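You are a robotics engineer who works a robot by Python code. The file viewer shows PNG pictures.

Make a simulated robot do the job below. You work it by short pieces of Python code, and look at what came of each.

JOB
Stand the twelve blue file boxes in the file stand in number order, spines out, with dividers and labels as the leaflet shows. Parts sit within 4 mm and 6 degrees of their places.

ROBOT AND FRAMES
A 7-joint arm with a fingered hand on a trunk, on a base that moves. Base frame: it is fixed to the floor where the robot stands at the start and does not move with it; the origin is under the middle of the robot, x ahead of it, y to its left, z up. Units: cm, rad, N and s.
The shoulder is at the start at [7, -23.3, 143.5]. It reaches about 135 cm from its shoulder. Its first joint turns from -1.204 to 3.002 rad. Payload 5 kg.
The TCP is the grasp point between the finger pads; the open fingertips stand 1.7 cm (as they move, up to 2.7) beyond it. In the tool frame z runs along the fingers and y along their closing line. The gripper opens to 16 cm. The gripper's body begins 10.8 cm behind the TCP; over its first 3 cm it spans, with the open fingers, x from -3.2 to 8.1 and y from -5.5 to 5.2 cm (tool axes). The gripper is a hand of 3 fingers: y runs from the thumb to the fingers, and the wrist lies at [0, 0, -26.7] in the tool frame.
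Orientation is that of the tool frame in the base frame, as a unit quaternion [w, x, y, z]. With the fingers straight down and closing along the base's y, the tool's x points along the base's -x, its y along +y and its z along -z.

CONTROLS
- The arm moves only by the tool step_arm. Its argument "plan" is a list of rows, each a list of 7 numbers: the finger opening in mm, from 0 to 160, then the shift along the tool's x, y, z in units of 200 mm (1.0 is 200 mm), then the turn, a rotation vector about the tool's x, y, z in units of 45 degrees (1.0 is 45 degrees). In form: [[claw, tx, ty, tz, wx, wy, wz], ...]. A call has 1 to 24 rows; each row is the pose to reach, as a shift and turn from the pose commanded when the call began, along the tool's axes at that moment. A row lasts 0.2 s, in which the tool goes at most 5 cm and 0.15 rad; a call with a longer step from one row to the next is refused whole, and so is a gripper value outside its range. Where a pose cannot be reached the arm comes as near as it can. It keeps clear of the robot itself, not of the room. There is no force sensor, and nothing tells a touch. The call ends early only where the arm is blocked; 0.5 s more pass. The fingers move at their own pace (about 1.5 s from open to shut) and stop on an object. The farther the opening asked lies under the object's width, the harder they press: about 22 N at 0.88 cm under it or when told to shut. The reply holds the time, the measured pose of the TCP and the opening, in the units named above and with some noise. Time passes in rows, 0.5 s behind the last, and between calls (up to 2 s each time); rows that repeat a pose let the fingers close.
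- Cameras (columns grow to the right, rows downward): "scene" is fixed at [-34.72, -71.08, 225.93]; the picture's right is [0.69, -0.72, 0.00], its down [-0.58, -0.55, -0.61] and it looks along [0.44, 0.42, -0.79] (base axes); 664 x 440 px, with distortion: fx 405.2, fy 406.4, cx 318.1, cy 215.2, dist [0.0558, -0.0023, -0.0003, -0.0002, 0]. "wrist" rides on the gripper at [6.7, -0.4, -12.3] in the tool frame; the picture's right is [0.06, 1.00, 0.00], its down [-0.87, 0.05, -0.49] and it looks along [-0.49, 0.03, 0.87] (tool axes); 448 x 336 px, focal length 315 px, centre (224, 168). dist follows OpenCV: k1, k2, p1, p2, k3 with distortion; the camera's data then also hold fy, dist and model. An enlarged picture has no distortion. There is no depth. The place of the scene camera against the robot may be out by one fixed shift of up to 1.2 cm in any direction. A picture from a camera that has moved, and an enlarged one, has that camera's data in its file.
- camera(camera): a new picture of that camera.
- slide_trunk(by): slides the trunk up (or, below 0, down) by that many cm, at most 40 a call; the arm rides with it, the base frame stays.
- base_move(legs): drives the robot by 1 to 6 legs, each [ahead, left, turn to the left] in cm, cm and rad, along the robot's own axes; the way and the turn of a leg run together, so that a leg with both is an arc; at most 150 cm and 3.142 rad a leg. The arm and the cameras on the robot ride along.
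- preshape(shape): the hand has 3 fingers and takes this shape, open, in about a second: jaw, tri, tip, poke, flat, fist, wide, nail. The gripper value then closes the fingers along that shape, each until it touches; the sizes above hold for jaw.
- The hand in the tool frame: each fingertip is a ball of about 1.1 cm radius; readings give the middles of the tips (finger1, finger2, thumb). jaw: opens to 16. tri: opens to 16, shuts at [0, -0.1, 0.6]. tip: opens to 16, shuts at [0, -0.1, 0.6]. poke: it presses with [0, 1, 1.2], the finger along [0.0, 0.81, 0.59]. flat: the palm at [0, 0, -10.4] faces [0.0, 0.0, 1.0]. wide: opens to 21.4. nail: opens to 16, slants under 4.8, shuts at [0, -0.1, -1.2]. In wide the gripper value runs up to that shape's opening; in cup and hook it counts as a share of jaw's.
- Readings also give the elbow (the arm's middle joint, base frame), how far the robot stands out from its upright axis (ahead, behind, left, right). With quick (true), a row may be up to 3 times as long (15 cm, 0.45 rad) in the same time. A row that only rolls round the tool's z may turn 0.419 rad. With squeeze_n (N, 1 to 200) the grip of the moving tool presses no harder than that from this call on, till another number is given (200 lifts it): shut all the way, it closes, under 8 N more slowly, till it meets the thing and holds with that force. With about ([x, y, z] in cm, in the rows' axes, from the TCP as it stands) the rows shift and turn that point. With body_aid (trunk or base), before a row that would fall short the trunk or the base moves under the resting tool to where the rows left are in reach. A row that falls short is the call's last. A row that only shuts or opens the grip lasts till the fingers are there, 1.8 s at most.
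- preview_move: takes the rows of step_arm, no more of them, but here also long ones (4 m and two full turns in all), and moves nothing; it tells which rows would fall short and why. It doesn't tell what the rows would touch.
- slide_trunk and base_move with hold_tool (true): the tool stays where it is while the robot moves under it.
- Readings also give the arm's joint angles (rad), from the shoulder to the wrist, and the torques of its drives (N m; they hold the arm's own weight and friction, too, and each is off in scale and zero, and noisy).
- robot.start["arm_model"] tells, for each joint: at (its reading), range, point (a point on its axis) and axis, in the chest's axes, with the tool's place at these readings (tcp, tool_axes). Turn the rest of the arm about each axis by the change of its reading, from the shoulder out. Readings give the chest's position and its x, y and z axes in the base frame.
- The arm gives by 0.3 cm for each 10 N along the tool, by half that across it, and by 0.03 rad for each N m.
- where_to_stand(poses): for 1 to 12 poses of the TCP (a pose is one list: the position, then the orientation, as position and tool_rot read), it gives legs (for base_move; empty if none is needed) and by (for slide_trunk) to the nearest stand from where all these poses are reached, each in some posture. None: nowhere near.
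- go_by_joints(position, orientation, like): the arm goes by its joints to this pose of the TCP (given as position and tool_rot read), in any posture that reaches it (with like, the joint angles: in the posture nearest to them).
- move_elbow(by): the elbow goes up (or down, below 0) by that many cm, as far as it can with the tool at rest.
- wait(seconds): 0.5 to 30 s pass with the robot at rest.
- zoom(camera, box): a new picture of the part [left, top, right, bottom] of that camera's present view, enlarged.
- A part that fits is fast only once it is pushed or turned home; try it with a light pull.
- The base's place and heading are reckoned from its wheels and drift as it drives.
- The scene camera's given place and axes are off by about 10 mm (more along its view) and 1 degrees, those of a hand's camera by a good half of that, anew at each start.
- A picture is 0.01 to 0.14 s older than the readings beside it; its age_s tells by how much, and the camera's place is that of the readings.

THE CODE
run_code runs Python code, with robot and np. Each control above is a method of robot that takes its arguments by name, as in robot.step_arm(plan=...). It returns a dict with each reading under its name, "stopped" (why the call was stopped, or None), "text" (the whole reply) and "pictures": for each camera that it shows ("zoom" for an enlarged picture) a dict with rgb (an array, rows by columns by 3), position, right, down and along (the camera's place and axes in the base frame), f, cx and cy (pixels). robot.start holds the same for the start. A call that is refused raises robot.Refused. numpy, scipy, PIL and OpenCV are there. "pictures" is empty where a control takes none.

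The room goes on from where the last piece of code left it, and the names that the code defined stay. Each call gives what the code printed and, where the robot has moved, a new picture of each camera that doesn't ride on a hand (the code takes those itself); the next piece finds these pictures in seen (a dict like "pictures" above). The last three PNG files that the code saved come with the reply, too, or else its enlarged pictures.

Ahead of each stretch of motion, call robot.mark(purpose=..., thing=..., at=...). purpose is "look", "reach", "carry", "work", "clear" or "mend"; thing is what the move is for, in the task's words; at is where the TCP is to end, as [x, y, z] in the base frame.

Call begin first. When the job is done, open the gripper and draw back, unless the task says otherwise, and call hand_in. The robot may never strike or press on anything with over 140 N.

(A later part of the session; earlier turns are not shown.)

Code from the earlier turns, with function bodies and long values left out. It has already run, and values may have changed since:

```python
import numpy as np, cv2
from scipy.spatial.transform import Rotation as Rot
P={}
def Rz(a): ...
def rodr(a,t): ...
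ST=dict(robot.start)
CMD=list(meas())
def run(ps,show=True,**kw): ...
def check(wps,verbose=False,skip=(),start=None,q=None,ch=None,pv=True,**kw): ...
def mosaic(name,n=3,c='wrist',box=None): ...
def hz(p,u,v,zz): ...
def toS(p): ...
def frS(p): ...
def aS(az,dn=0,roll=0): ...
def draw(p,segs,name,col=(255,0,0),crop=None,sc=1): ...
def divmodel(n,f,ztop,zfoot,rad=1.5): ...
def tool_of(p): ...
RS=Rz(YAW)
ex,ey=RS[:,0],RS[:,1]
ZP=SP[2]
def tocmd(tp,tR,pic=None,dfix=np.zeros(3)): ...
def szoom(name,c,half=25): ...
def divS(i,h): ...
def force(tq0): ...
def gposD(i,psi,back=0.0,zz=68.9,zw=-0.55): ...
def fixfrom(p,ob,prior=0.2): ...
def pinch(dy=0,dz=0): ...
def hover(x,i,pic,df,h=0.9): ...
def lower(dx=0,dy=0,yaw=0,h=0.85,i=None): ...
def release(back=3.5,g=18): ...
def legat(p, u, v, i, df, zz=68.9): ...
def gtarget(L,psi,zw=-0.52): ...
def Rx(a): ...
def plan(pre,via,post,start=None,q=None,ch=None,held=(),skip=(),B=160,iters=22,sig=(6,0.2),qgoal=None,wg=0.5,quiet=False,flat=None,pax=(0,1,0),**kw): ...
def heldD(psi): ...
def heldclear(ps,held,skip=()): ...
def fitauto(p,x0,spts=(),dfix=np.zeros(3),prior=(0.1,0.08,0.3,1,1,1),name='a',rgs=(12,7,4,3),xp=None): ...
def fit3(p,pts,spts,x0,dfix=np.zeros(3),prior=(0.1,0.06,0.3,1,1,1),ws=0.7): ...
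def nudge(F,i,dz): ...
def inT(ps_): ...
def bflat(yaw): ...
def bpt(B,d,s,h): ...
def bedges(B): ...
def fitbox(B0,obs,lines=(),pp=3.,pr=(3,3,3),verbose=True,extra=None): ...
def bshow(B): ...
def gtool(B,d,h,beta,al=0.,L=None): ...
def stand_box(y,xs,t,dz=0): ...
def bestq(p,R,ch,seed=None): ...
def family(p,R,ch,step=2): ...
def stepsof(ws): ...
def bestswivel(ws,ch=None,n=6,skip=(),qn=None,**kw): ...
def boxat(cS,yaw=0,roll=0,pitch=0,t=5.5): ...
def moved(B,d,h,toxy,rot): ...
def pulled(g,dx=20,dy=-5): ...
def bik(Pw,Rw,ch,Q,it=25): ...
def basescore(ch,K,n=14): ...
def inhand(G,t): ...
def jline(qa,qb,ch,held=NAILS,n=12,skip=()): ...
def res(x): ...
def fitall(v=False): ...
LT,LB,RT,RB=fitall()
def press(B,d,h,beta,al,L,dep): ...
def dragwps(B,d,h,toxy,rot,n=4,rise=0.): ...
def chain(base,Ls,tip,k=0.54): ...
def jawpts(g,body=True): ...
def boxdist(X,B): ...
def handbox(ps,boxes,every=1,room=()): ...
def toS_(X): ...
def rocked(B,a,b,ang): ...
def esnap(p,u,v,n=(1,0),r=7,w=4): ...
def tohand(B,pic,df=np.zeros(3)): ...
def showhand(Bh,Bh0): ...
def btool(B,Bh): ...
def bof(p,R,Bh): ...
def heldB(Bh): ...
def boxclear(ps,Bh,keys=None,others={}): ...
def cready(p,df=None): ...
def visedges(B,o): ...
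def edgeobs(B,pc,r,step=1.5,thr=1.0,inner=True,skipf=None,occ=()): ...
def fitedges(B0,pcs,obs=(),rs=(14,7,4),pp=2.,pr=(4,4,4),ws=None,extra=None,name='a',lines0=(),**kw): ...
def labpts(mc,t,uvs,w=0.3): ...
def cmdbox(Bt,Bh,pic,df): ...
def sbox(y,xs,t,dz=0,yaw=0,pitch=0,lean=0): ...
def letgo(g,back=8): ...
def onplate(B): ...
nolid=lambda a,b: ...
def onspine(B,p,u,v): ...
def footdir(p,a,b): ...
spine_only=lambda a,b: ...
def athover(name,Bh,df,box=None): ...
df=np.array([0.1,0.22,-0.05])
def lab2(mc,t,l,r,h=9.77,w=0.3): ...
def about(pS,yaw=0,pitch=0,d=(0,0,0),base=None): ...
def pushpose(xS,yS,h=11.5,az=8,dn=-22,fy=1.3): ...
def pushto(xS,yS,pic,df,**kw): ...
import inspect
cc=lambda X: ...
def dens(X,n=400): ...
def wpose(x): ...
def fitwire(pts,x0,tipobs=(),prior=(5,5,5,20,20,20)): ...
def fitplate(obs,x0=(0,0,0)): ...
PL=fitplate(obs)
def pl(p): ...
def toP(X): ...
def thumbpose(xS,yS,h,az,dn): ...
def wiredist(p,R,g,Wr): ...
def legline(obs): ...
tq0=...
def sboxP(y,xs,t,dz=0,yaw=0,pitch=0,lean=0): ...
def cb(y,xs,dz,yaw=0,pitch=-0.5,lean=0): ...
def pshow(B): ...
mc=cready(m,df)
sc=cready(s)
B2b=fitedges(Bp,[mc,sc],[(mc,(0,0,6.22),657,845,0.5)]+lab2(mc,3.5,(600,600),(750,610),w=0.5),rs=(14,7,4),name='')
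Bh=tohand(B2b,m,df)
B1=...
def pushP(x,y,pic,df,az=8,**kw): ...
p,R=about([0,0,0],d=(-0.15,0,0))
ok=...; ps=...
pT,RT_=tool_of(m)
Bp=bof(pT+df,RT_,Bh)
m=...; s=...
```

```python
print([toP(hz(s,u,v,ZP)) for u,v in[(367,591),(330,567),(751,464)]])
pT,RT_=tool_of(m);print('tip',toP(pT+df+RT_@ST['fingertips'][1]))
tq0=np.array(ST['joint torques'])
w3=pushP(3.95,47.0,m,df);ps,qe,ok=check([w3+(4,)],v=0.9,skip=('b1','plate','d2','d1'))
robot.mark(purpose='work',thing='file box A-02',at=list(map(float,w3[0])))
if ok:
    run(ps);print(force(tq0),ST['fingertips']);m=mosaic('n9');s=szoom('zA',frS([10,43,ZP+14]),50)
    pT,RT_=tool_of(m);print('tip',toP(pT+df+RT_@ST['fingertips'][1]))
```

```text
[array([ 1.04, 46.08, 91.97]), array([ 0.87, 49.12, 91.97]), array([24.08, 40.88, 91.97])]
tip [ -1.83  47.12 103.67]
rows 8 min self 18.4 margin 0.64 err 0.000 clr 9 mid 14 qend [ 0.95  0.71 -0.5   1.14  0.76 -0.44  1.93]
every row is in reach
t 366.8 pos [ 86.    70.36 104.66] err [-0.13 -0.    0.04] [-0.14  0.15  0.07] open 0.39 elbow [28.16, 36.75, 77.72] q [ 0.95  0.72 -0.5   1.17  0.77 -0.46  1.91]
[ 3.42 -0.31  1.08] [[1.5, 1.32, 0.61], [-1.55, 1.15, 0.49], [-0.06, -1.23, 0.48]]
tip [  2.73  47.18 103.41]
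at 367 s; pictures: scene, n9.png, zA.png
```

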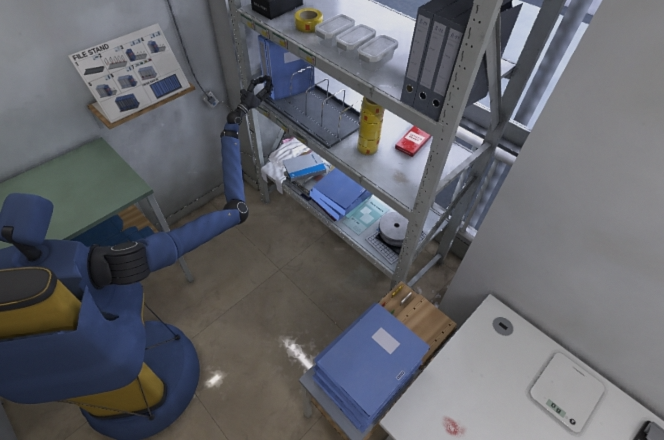

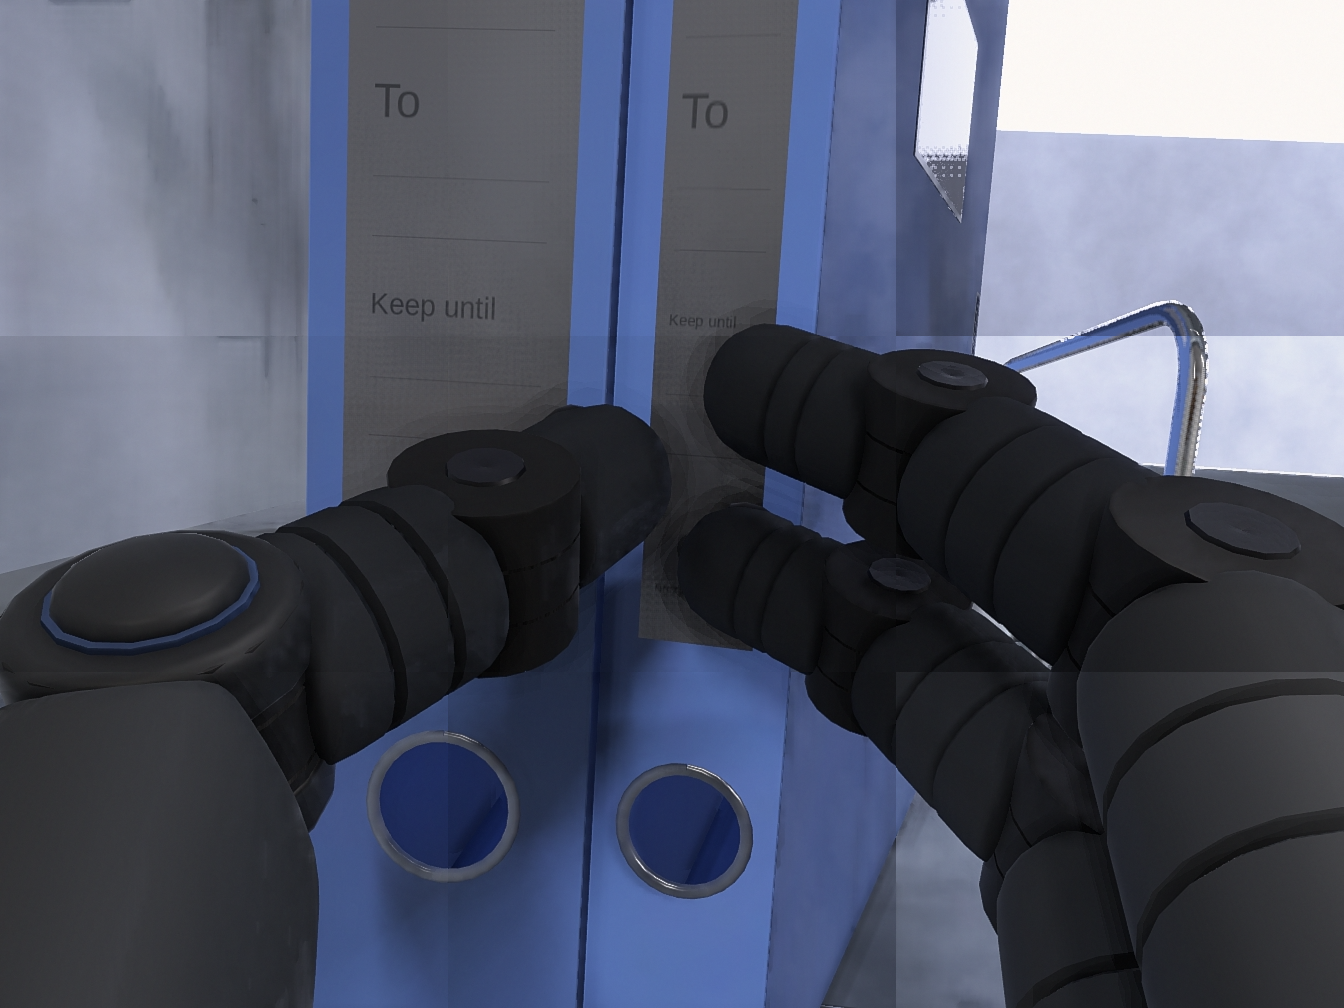

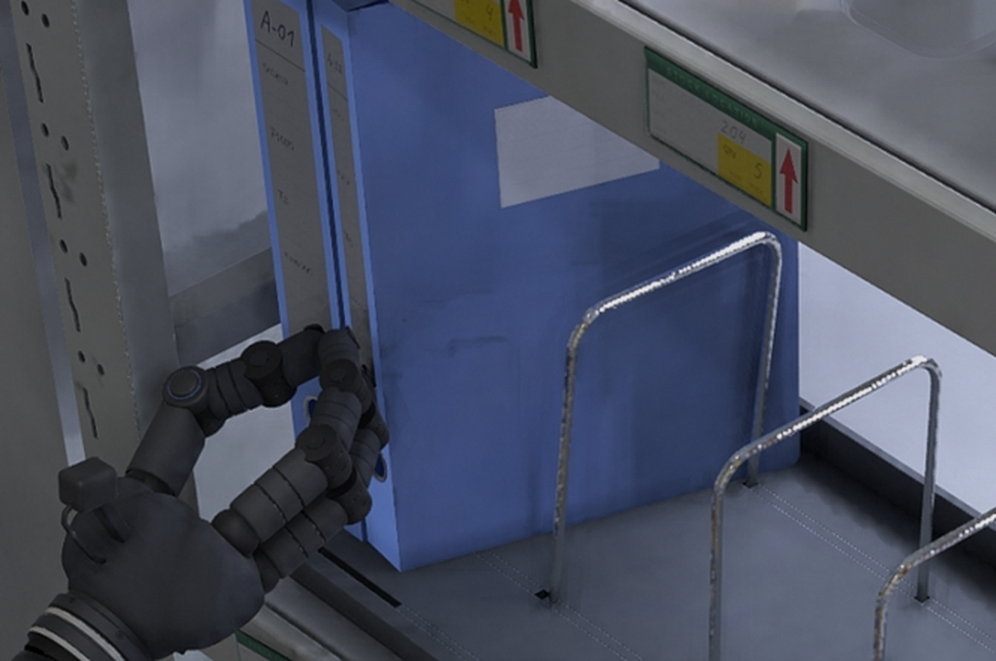

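```python
mc=cready(m,df);sc=cready(s);m6=cready(P['n6'],df)
pts=[(sc,u,v,1) for u,v in[(557,560),(566,430),(571,350),(587,316),(640,291),(700,262),(757,236),(777,255),(765,380),(755,470)]]+[(mc,u,v,0.6) for u,v in[(1181,470),(1191,370),(1188,330),(1110,337),(1040,360)]]+[(m6,u,v,0.6) for u,v in[(1008,810),(994,900),(1081,350),(864,680),(859,715),(892,510),(980,317),(1040,285)]]
xw=fitwire(pts,np.array([9,38.7,ZP+0.2,5,5,0.]),[(sc,0,555,596,0.7),(m6,0,992,920,0.5)])
X=wpose(xw);print('P frame tips',toP(X[0]),toP(X[-1]))
print('holes by wrist',toP(hz(P['n6'],953,931,ZP)+df),toP(hz(P['n6'],858,724,ZP)+df),'scene',toP(hz(s,542,595,ZP)),toP(hz(s,750,485,ZP)))
draw(s,[X],'a')
```

```text
[ 9.   38.67 91.98  3.82  5.99  1.63] [ 0.4 -1.  -2.5 -0.7  4.1  0.9 -0.9  3.2  0.8 -0.1  1.  -1.2 -0.  -3.9 -2.1 -0.2  0.1 -1.2  0.1 -0.2 -0.3 -1.   0.  -1.1  2.5 -2.   7.6]
tips [ 9.   38.67 91.98] [23.92 39.15 90.43] top [ 12.15  37.62 108.66] [ 24.36  38.01 107.38]
P frame tips [ 8.01 38.76 91.98] [22.91 39.65 90.43]
holes by wrist [ 8.15 39.59 91.92] [23.18 39.49 91.92] scene [ 7.81 39.47 91.97] [22.73 39.44 91.97]
at 367 s; pictures: a.png
```

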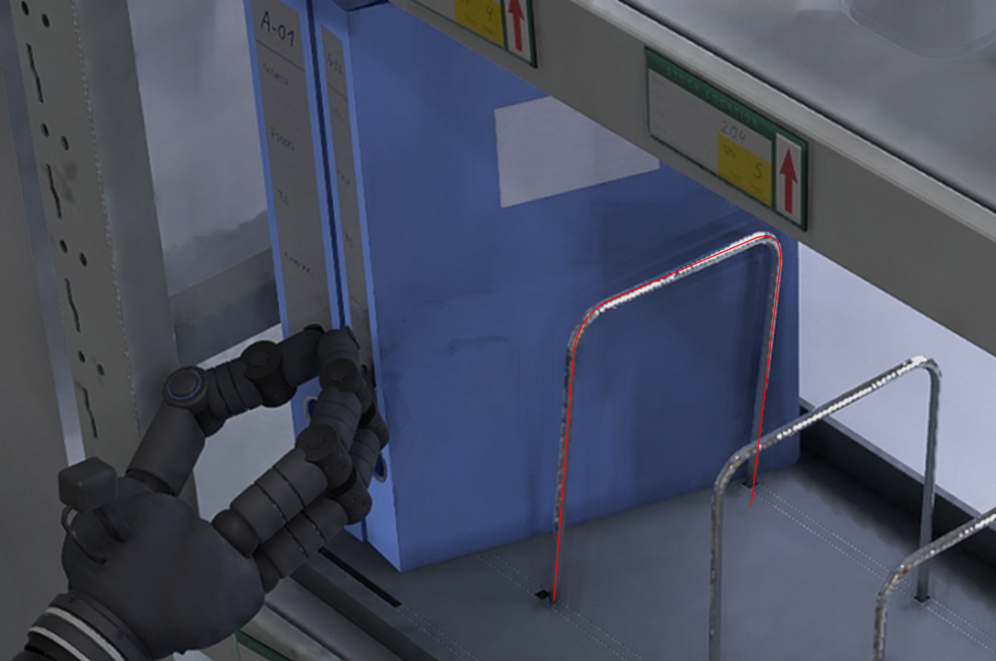

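```python
def legtool(x,h,az=7):
    Rw=RS@Rot.from_rotvec(np.radians(x[3:])).as_matrix();R=Rw@RS.T@aS(az-x[5],0);return frS(x[:3])+Rw@[0,0,h]-R[:,2]*0.5,R
gp,gR=legtool(xw,7.5)
B2=sboxP(47.5,3.85,3.5,yaw=-5);Cv=(hz(s,400,571,ZP),RS@Rz(np.radians(-17.5)),0.1)
pre=tocmd(gp-gR[:,2]*3.2,gR,m,df)
ps,qe,ok=check([about([0,0,0],d=(-2.5,-0.8,0))+(4,),tocmd(frS([1.5,40,101.5]),aS(7,-4),m,df)+(12,),pre+(18,)],v=2.0,blend=1.2,skip=('b1','plate','d2','d1','mid'))
handbox([(p+df,R,g) for p,R,g in ps]+[(gp,gR,18)],{'b2':B2,'cover':Cv,'b1':B1},1,('plate','d3'))
robot.mark(purpose='mend',thing='second divider',at=list(map(float,gp)))
```

```text
rows 11 min self 18.4 margin 0.68 err 0.000 clr 13 postL 14 qend [ 0.83  0.78 -0.15  1.33  0.31 -0.93  2.06]
every row is in reach
0 [  2.5  48.1 104.6] g 4 b2 0.1(8) cover -0.1(8) b1 1.4(16) plate 7.2(32) d3 17.6(12) zmin 89.3
1 [  1.4  47.7 104.6] g 4 b2 1.2(8) cover 0.9(8) b1 2.6(16) plate 8.0(13) d3 17.8(12) zmin 89.4
2 [  0.6  46.6 104.2] g 5 b2 2.0(8) cover 1.8(8) b1 3.7(16) plate 8.1(12) d3 17.3(12) zmin 89.9
3 [  0.8  44.9 103.5] g 7 b2 2.5(8) cover 2.4(16) b1 4.4(16) plate 7.7(12) d3 15.9(12) zmin 91.0
4 [  1.1  43.3 102.8] g 8 b2 2.5(16) cover 2.4(16) b1 5.4(17) plate 7.3(12) d3 14.4(10) zmin 92.1
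5 [  1.4  41.6 102.1] g 10 b2 3.0(16) cover 3.1(16) b1 6.3(18) plate 6.9(12) d3 12.8(10) zmin 93.3
6 [  1.9  40.1 101.4] g 12 b2 3.6(16) cover 3.8(17) b1 7.0(18) plate 6.4(12) d3 11.2(10) zmin 94.4
7 [  3.3  39.2 100.8] g 14 b2 3.3(18) cover 3.5(18) b1 7.0(18) plate 5.7(12) d3 9.6(2) zmin 94.6
8 [  4.8  38.4 100.2] g 16 b2 3.0(18) cover 3.3(18) b1 7.1(18) plate 5.1(12) d3 8.1(2) zmin 94.8
9 [ 5.9 37.9 99.8] g 18 b2 3.1(18) cover 3.4(18) b1 7.3(19) plate 4.8(12) d3 7.0(3) zmin 94.9
10 [ 6.3 37.7 99.7] g 18 b2 3.2(18) cover 3.5(18) b1 7.3(19) plate 4.7(10) d3 6.6(3) zmin 94.9
11 [ 9.3 38.1 99.5] g 18 b2 1.8(20) cover 2.2(20) b1 5.9(20) plate 4.5(10) d3 5.3(4) zmin 94.8
at 367 s; pictures: scene
```

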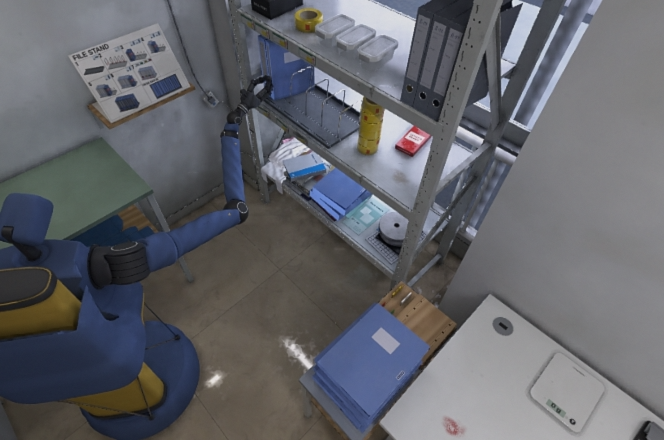

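```python
run(ps);m=mosaic('n10');draw(dict(m,position=m['position']+df),[wpose(xw)],'a')
```

```text
t 369.5 pos [88.54 59.47 99.68] err [-0.01 -0.1  -0.06] [-0.24  0.04  0.18] open 1.77 elbow [27.69, 30.15, 75.9] q [ 0.83  0.78 -0.15  1.35  0.33 -0.94  2.04]
at 369 s; pictures: scene, n10.png, a.png
```

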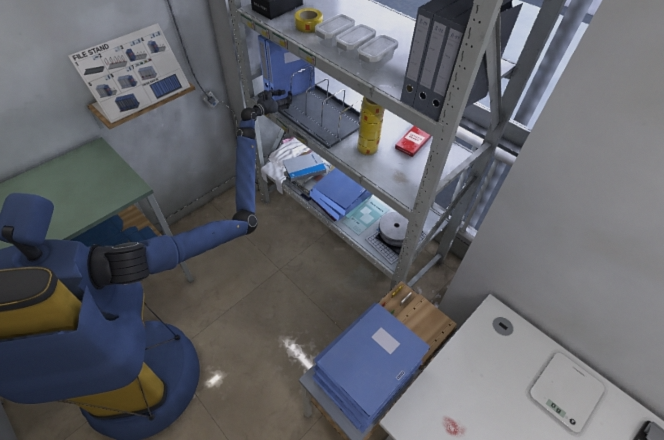

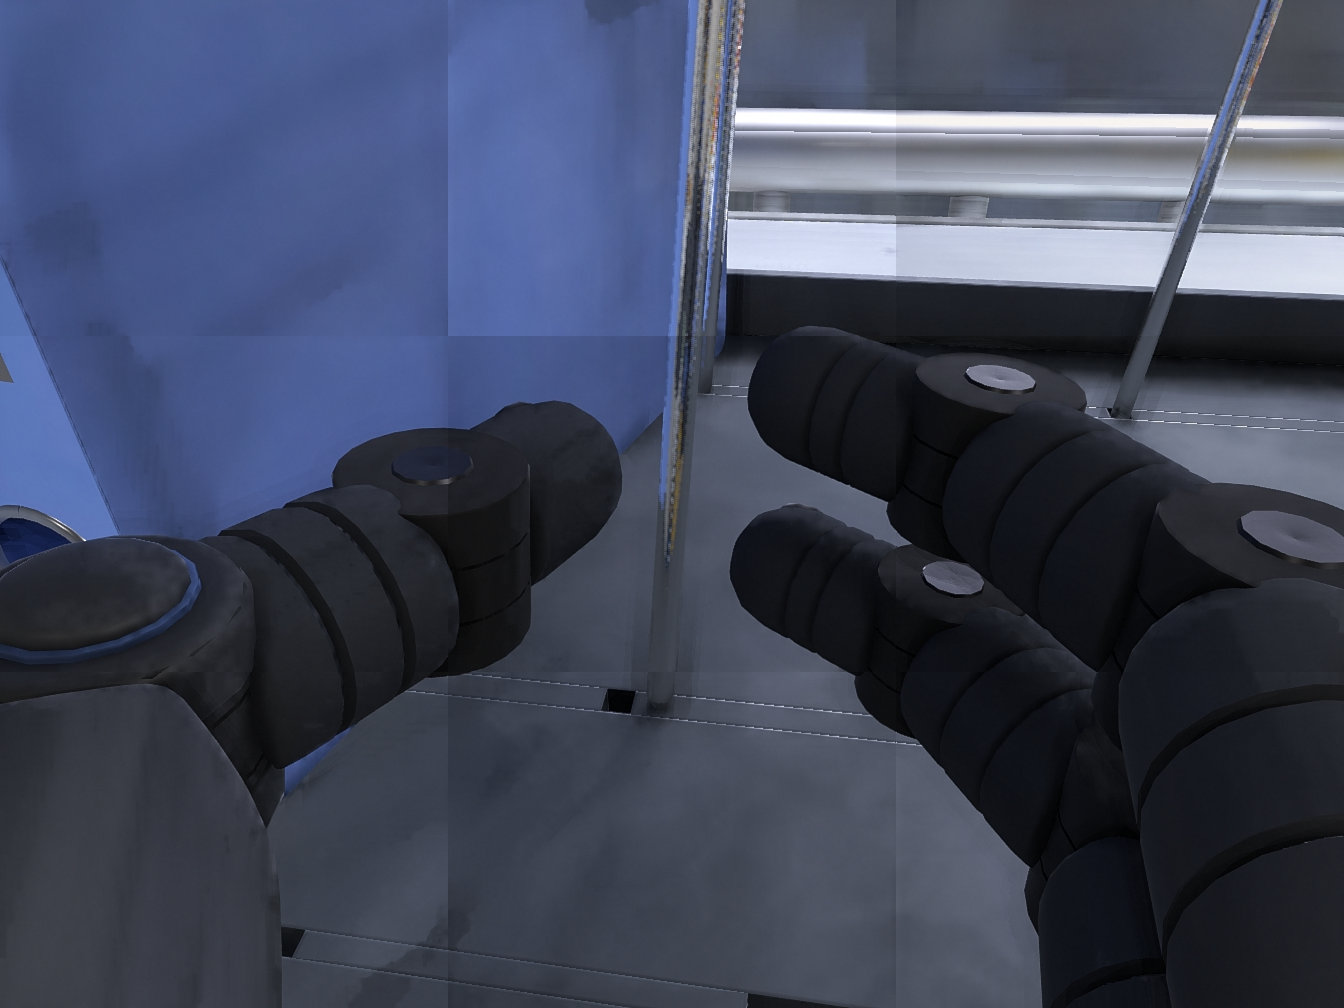

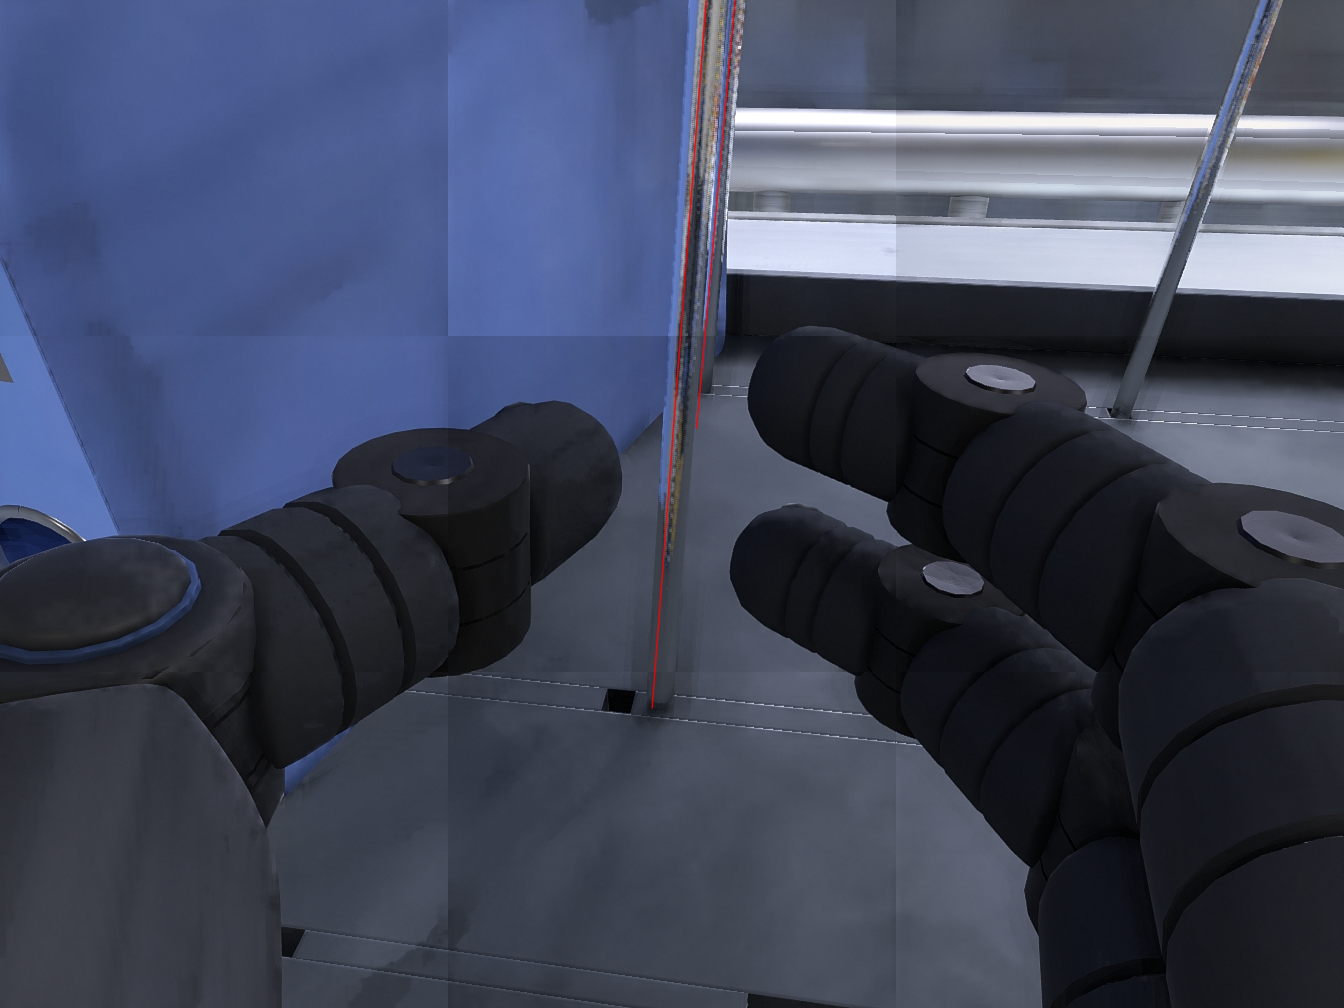

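```python
Hf=hz(m,620,701,ZP-df[2])+df;Hb=hz(m,704,389,ZP-df[2])+df;Tf=hz(m,660,706,ZP-df[2])+df;print(toP(Hf),toP(Hb),toP(Tf))
xw2=xw.copy();xw2[:2]=toS(Tf)[:2]*[0.5,1]+xw[:2]*[0.5,0];xw2[3]=3.5
gp,gR=legtool(xw2,7.5);g_=tocmd(gp,gR,m,df)
ps,qe,ok=check([g_+(16,)],v=1.2,skip=('b1','plate','d2','d1','mid'))
if ok:
    run(ps,show=False);p,R=CMD;run([(p,R,0.)]*3,squeeze_n=10);print(ST['fingertips']);tq0=np.array(ST['joint torques']);m=mosaic('n11')
```

```text
[ 8.12 39.5  91.97] [23.   39.39 91.97] [ 8.09 38.59 91.97]
rows 5 min self 19.2 margin 0.96 err 0.000 clr 15 d3 14 qend [ 0.89  0.76 -0.15  1.22  0.28 -0.86  2.04]
every row is in reach
t 372.1 pos [91.69 59.71 99.46] err [-0.05  0.05 -0.05] [0.16 0.   0.23] open 0.3 elbow [28.17, 31.78, 77.36] q [ 0.88  0.77 -0.16  1.25  0.29 -0.88  2.05]
[[1.48, 1.01, 0.61], [-1.5, 1.06, 0.62], [0.05, -1.29, 0.35]]
at 372 s; pictures: scene, n11.png
```

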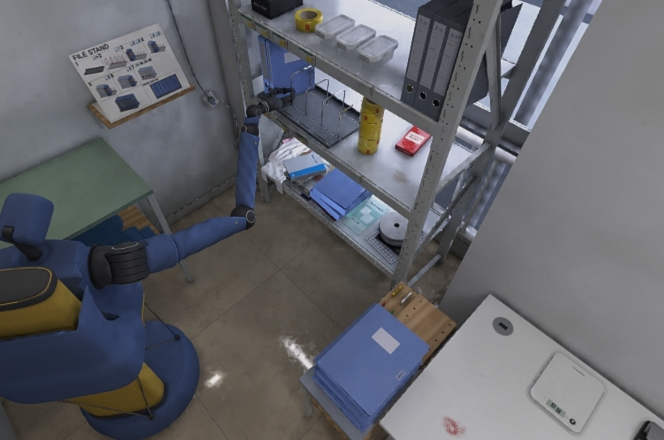

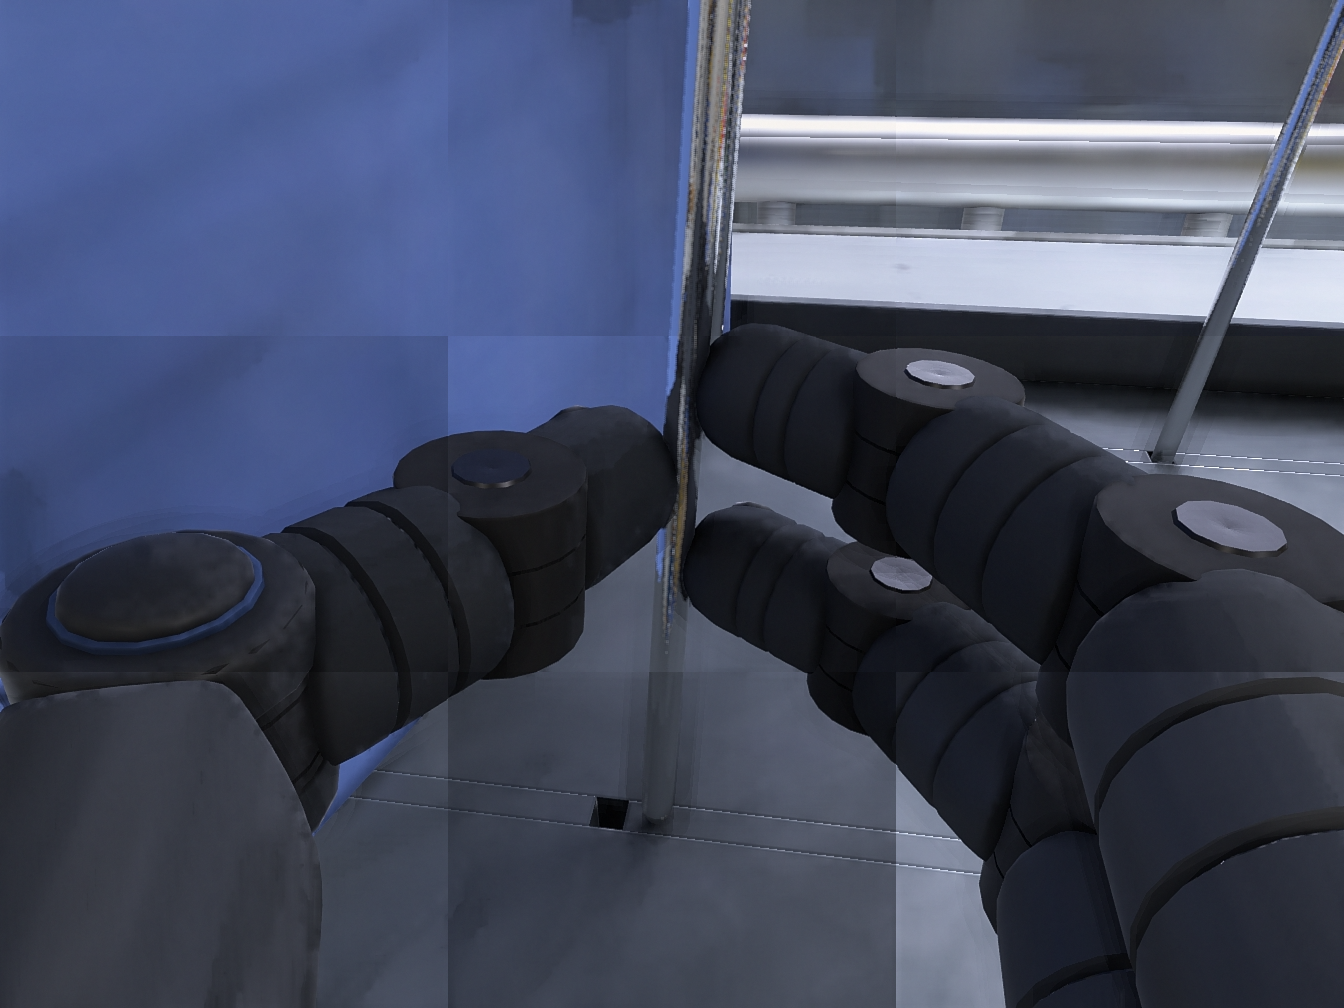

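```python
Hf=hz(m,610,813,ZP-df[2])+df;Tf=hz(m,655,816,ZP-df[2])+df;print(toP(Hf),toP(Tf))
Hb=Hf+RS@Rz(np.radians(PL[2]))@[15,0,0]
ang=-np.arctan2(toP(Hf)[1]-toP(Tf)[1],15)
Rr=rodr((Hb-Hf)/15,np.radians(-3.0))@Rz(ang)
pT,RT_=tool_of(m);tp=Hb+Rr@(pT+df-Hb);g_=tocmd(tp,Rr@RT_,m,df);print(RS.T@(g_[0]-CMD[0]))
ps,qe,ok=check([g_+(0,)],v=0.35,w=0.02,skip=('b1','plate','d2','d1','mid'))
if ok:run(ps);print(force(tq0),ST['fingertips']);m=mosaic('n12');s=szoom('zA',frS([14,39,ZP+9]),30)
```

```text
[ 8.14 39.61 91.97] [ 8.2  38.73 91.97]
[-0.02  1.26  0.02]
rows 6 min self 19.2 margin 0.95 err 0.000 clr 15 d3 14 qend [ 0.94  0.77 -0.27  1.18  0.4  -0.9   1.99]
every row is in reach
t 373.5 pos [91.85 60.88 99.5 ] err [ 0.02 -0.05 -0.03] [0.31 0.07 0.25] open 0.27 elbow [29.15, 33.09, 79.43] q [ 0.94  0.77 -0.27  1.2   0.4  -0.92  1.99]
[1.5  1.72 0.3 ] [[1.48, 1.01, 0.61], [-1.5, 1.06, 0.62], [0.06, -1.19, 0.41]]
at 374 s; pictures: scene, n12.png, zA.png
```

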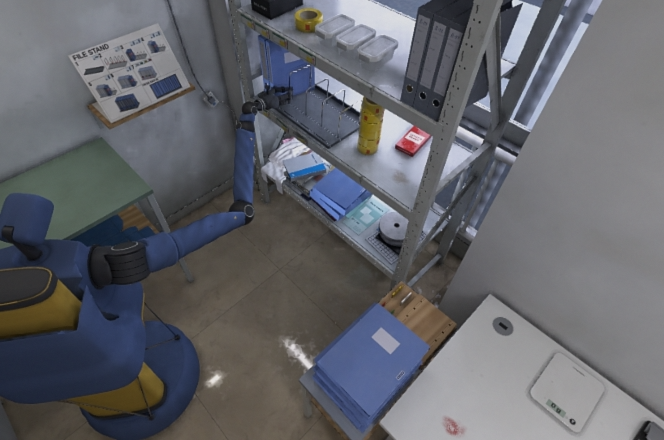

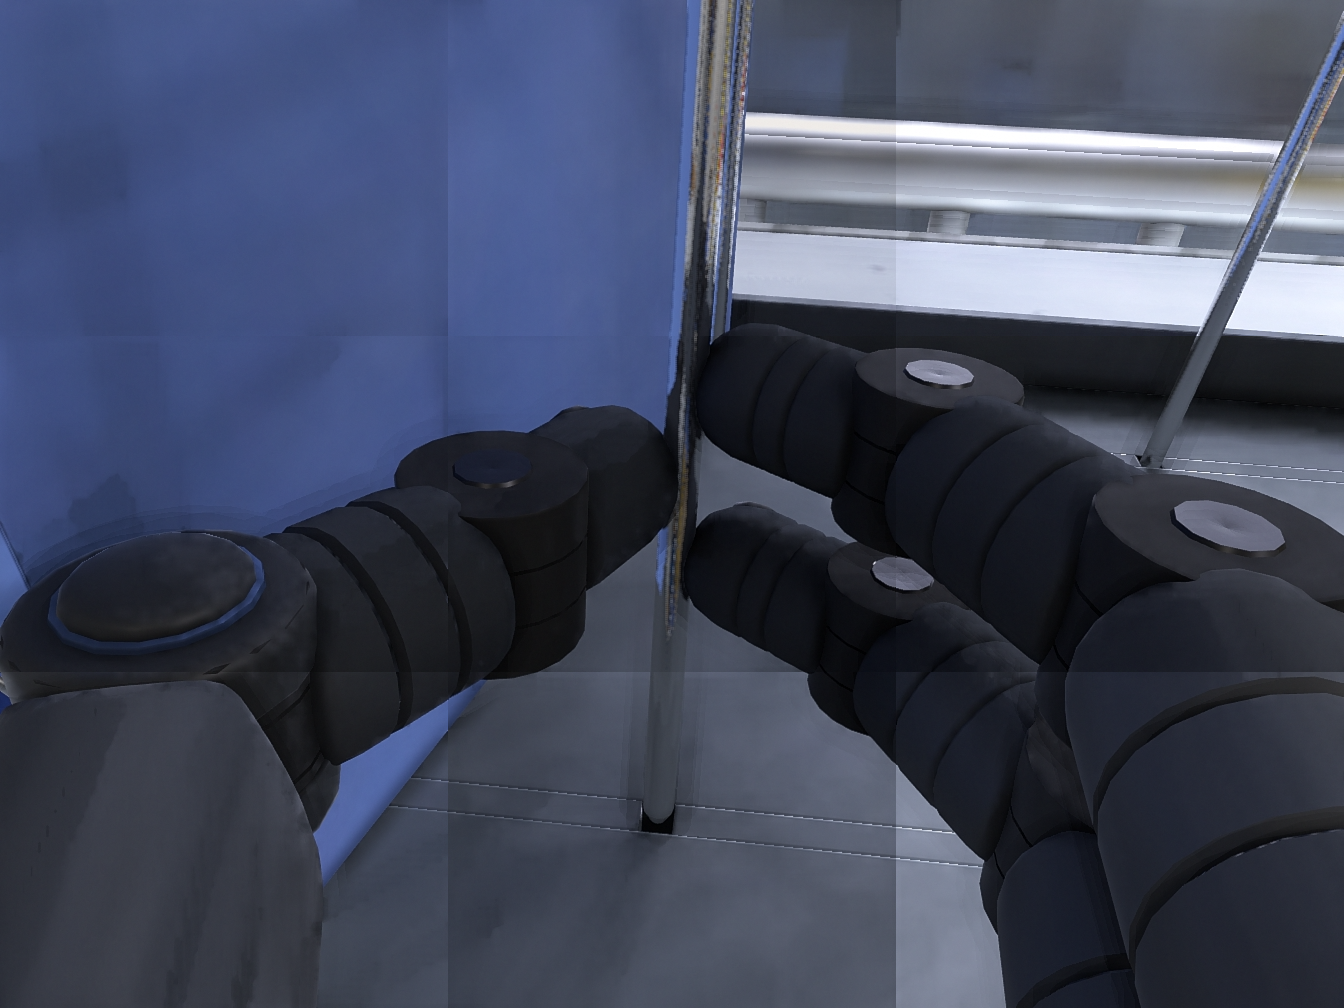

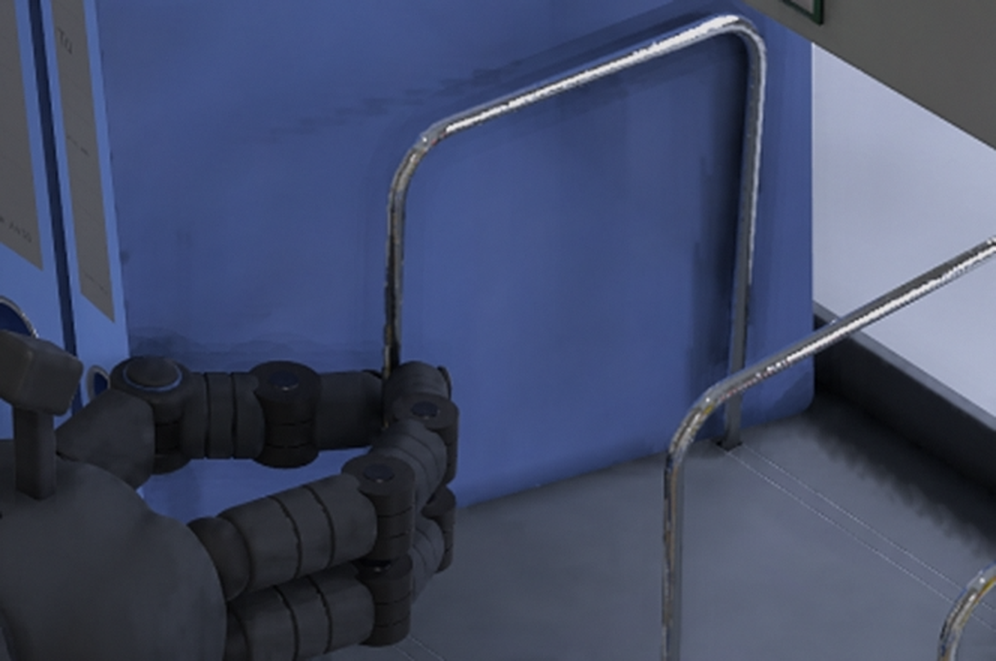

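```python
axy=RS@Rz(np.radians(PL[2]))@[0,1,0];Rr=rodr(axy,np.radians(-6.0));c=Hb-[0,0,0.6]
pT,RT_=tool_of(m);g_=tocmd(c+Rr@(pT+df-c),Rr@RT_,m,df);print(RS.T@(g_[0]-CMD[0]))
ps,qe,ok=check([g_+(0,)],v=0.35,w=0.02,skip=('b1','plate','d2','d1','mid'))
if ok:run(ps);print(force(tq0),ST['fingertips']);m=mosaic('n13');s=szoom('zA',frS([14,39,ZP+9]),30)
draw(s,[divmodel(frS(pl([7.9,39.5,0])),frS(pl([22.9,39.5,0])),ZP+15.7,ZP,2.1),divmodel(frS(pl([7.9,25.5,0])),frS(pl([22.9,25.5,0])),ZP+15.7,ZP,2.1)],'a')
```

```text
[-0.77  0.02 -1.59]
rows 8 min self 19.2 margin 0.98 err 0.000 clr 16 d3 14 qend [ 0.89  0.78 -0.32  1.2   0.49 -0.8   2.  ]
every row is in reach
t 376.0 pos [91.17 60.89 97.97] err [ 0.1  -0.12  0.03] [0.17 0.04 0.31] open 0.27 elbow [28.51, 31.32, 77.69] q [ 0.88  0.79 -0.32  1.23  0.49 -0.81  2.  ]
[ 2.57  0.11 -2.06] [[1.48, 1.01, 0.61], [-1.5, 1.06, 0.62], [0.06, -1.19, 0.41]]
at 376 s; pictures: scene, n13.png, zA.png, a.png
```

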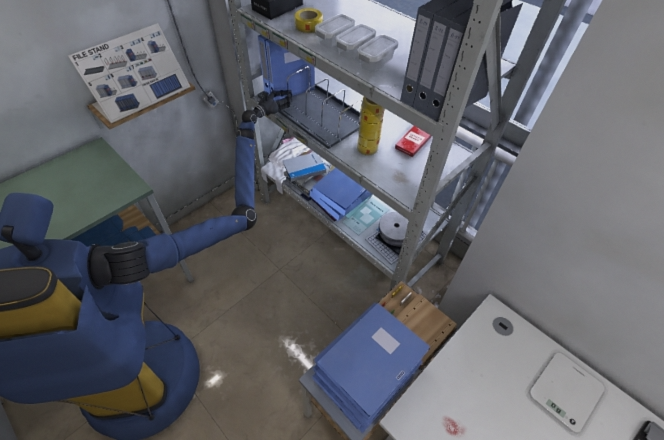

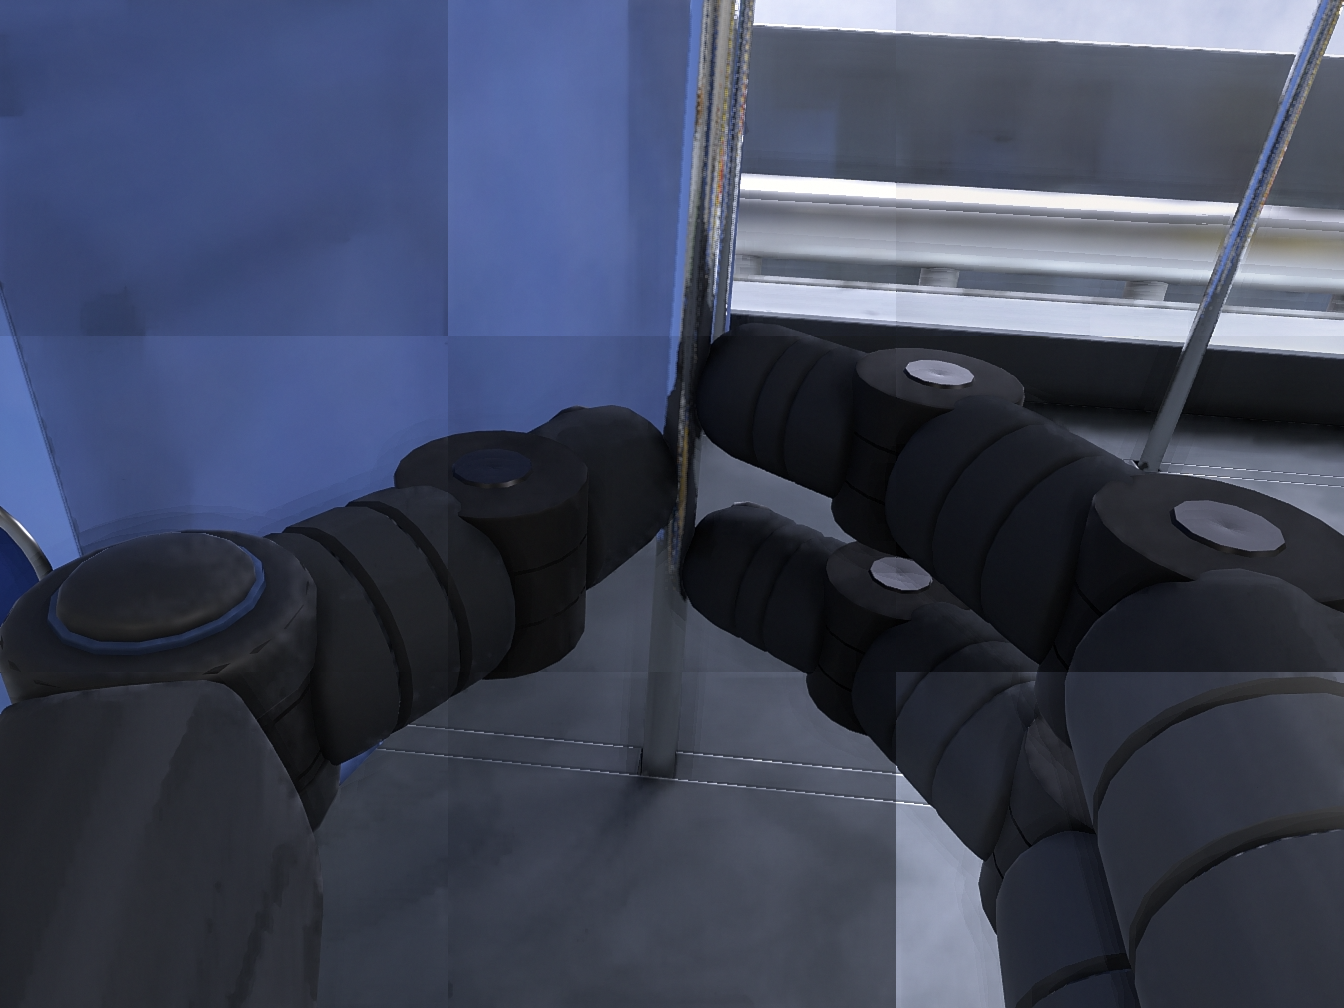

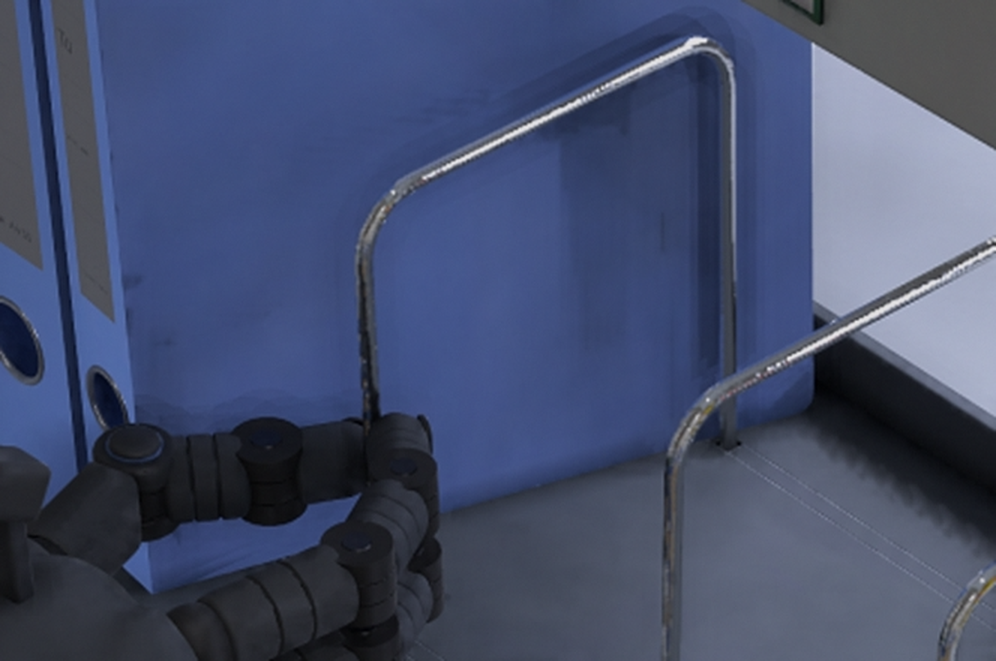

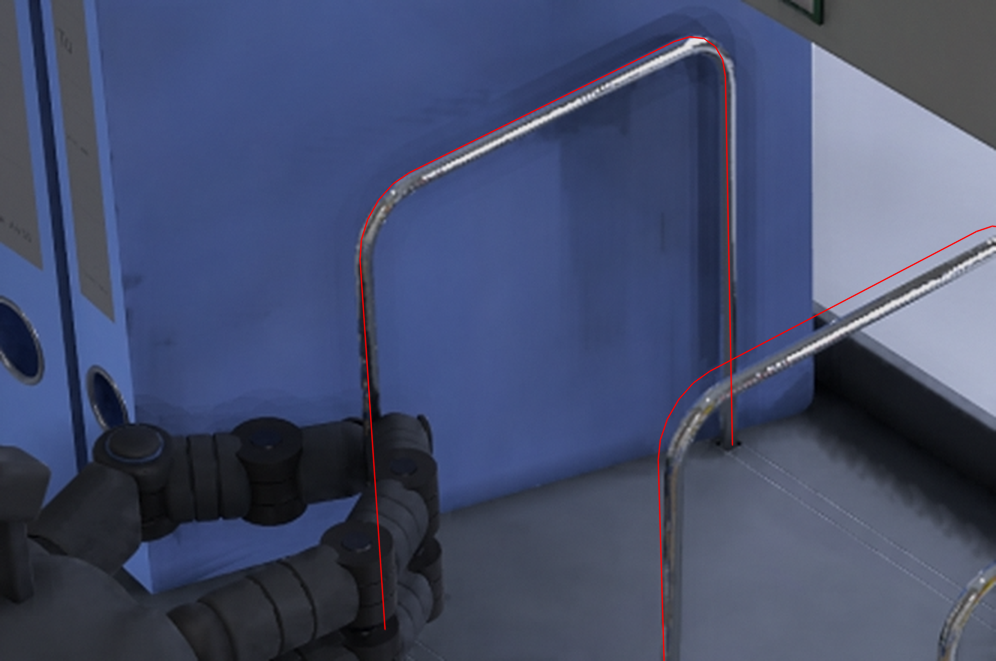

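```python
p,R=about([0,0,0],d=(0,0.05,-0.2));run([(p,R,0.)]*2,show=False);print(force(tq0))
robot.mark(purpose='clear',thing='second divider',at=list(map(float,CMD[0]-ex*12)))
run([(p,R,16.)]*2,show=False,squeeze_n=200)
s=szoom('zA',frS([14,39,ZP+9]),30)
sp=szoom('zB',frS([12,0,52]),60);P['s_pile']=sp
draw(sp,bedges(RT)+bedges(RB),'a');bshow(RT);bshow(RB)
```

```text
[ 3.2   0.43 -6.93]
  flat: spine corner (cover) [-1.38 10.2  56.69] open corner [  0.78 -13.23  54.31] centre [15.56  0.25 52.53] yaw 5.3 rise d/h -5.8 -0.8
  flat: spine corner (cover) [-1.03 12.85 51.46] open corner [ -0.95 -10.7   49.23] centre [14.98  1.41 47.45] yaw 0.3 rise d/h -5.4 -0.6
at 378 s; pictures: scene, zA.png, zB.png, a.png
```

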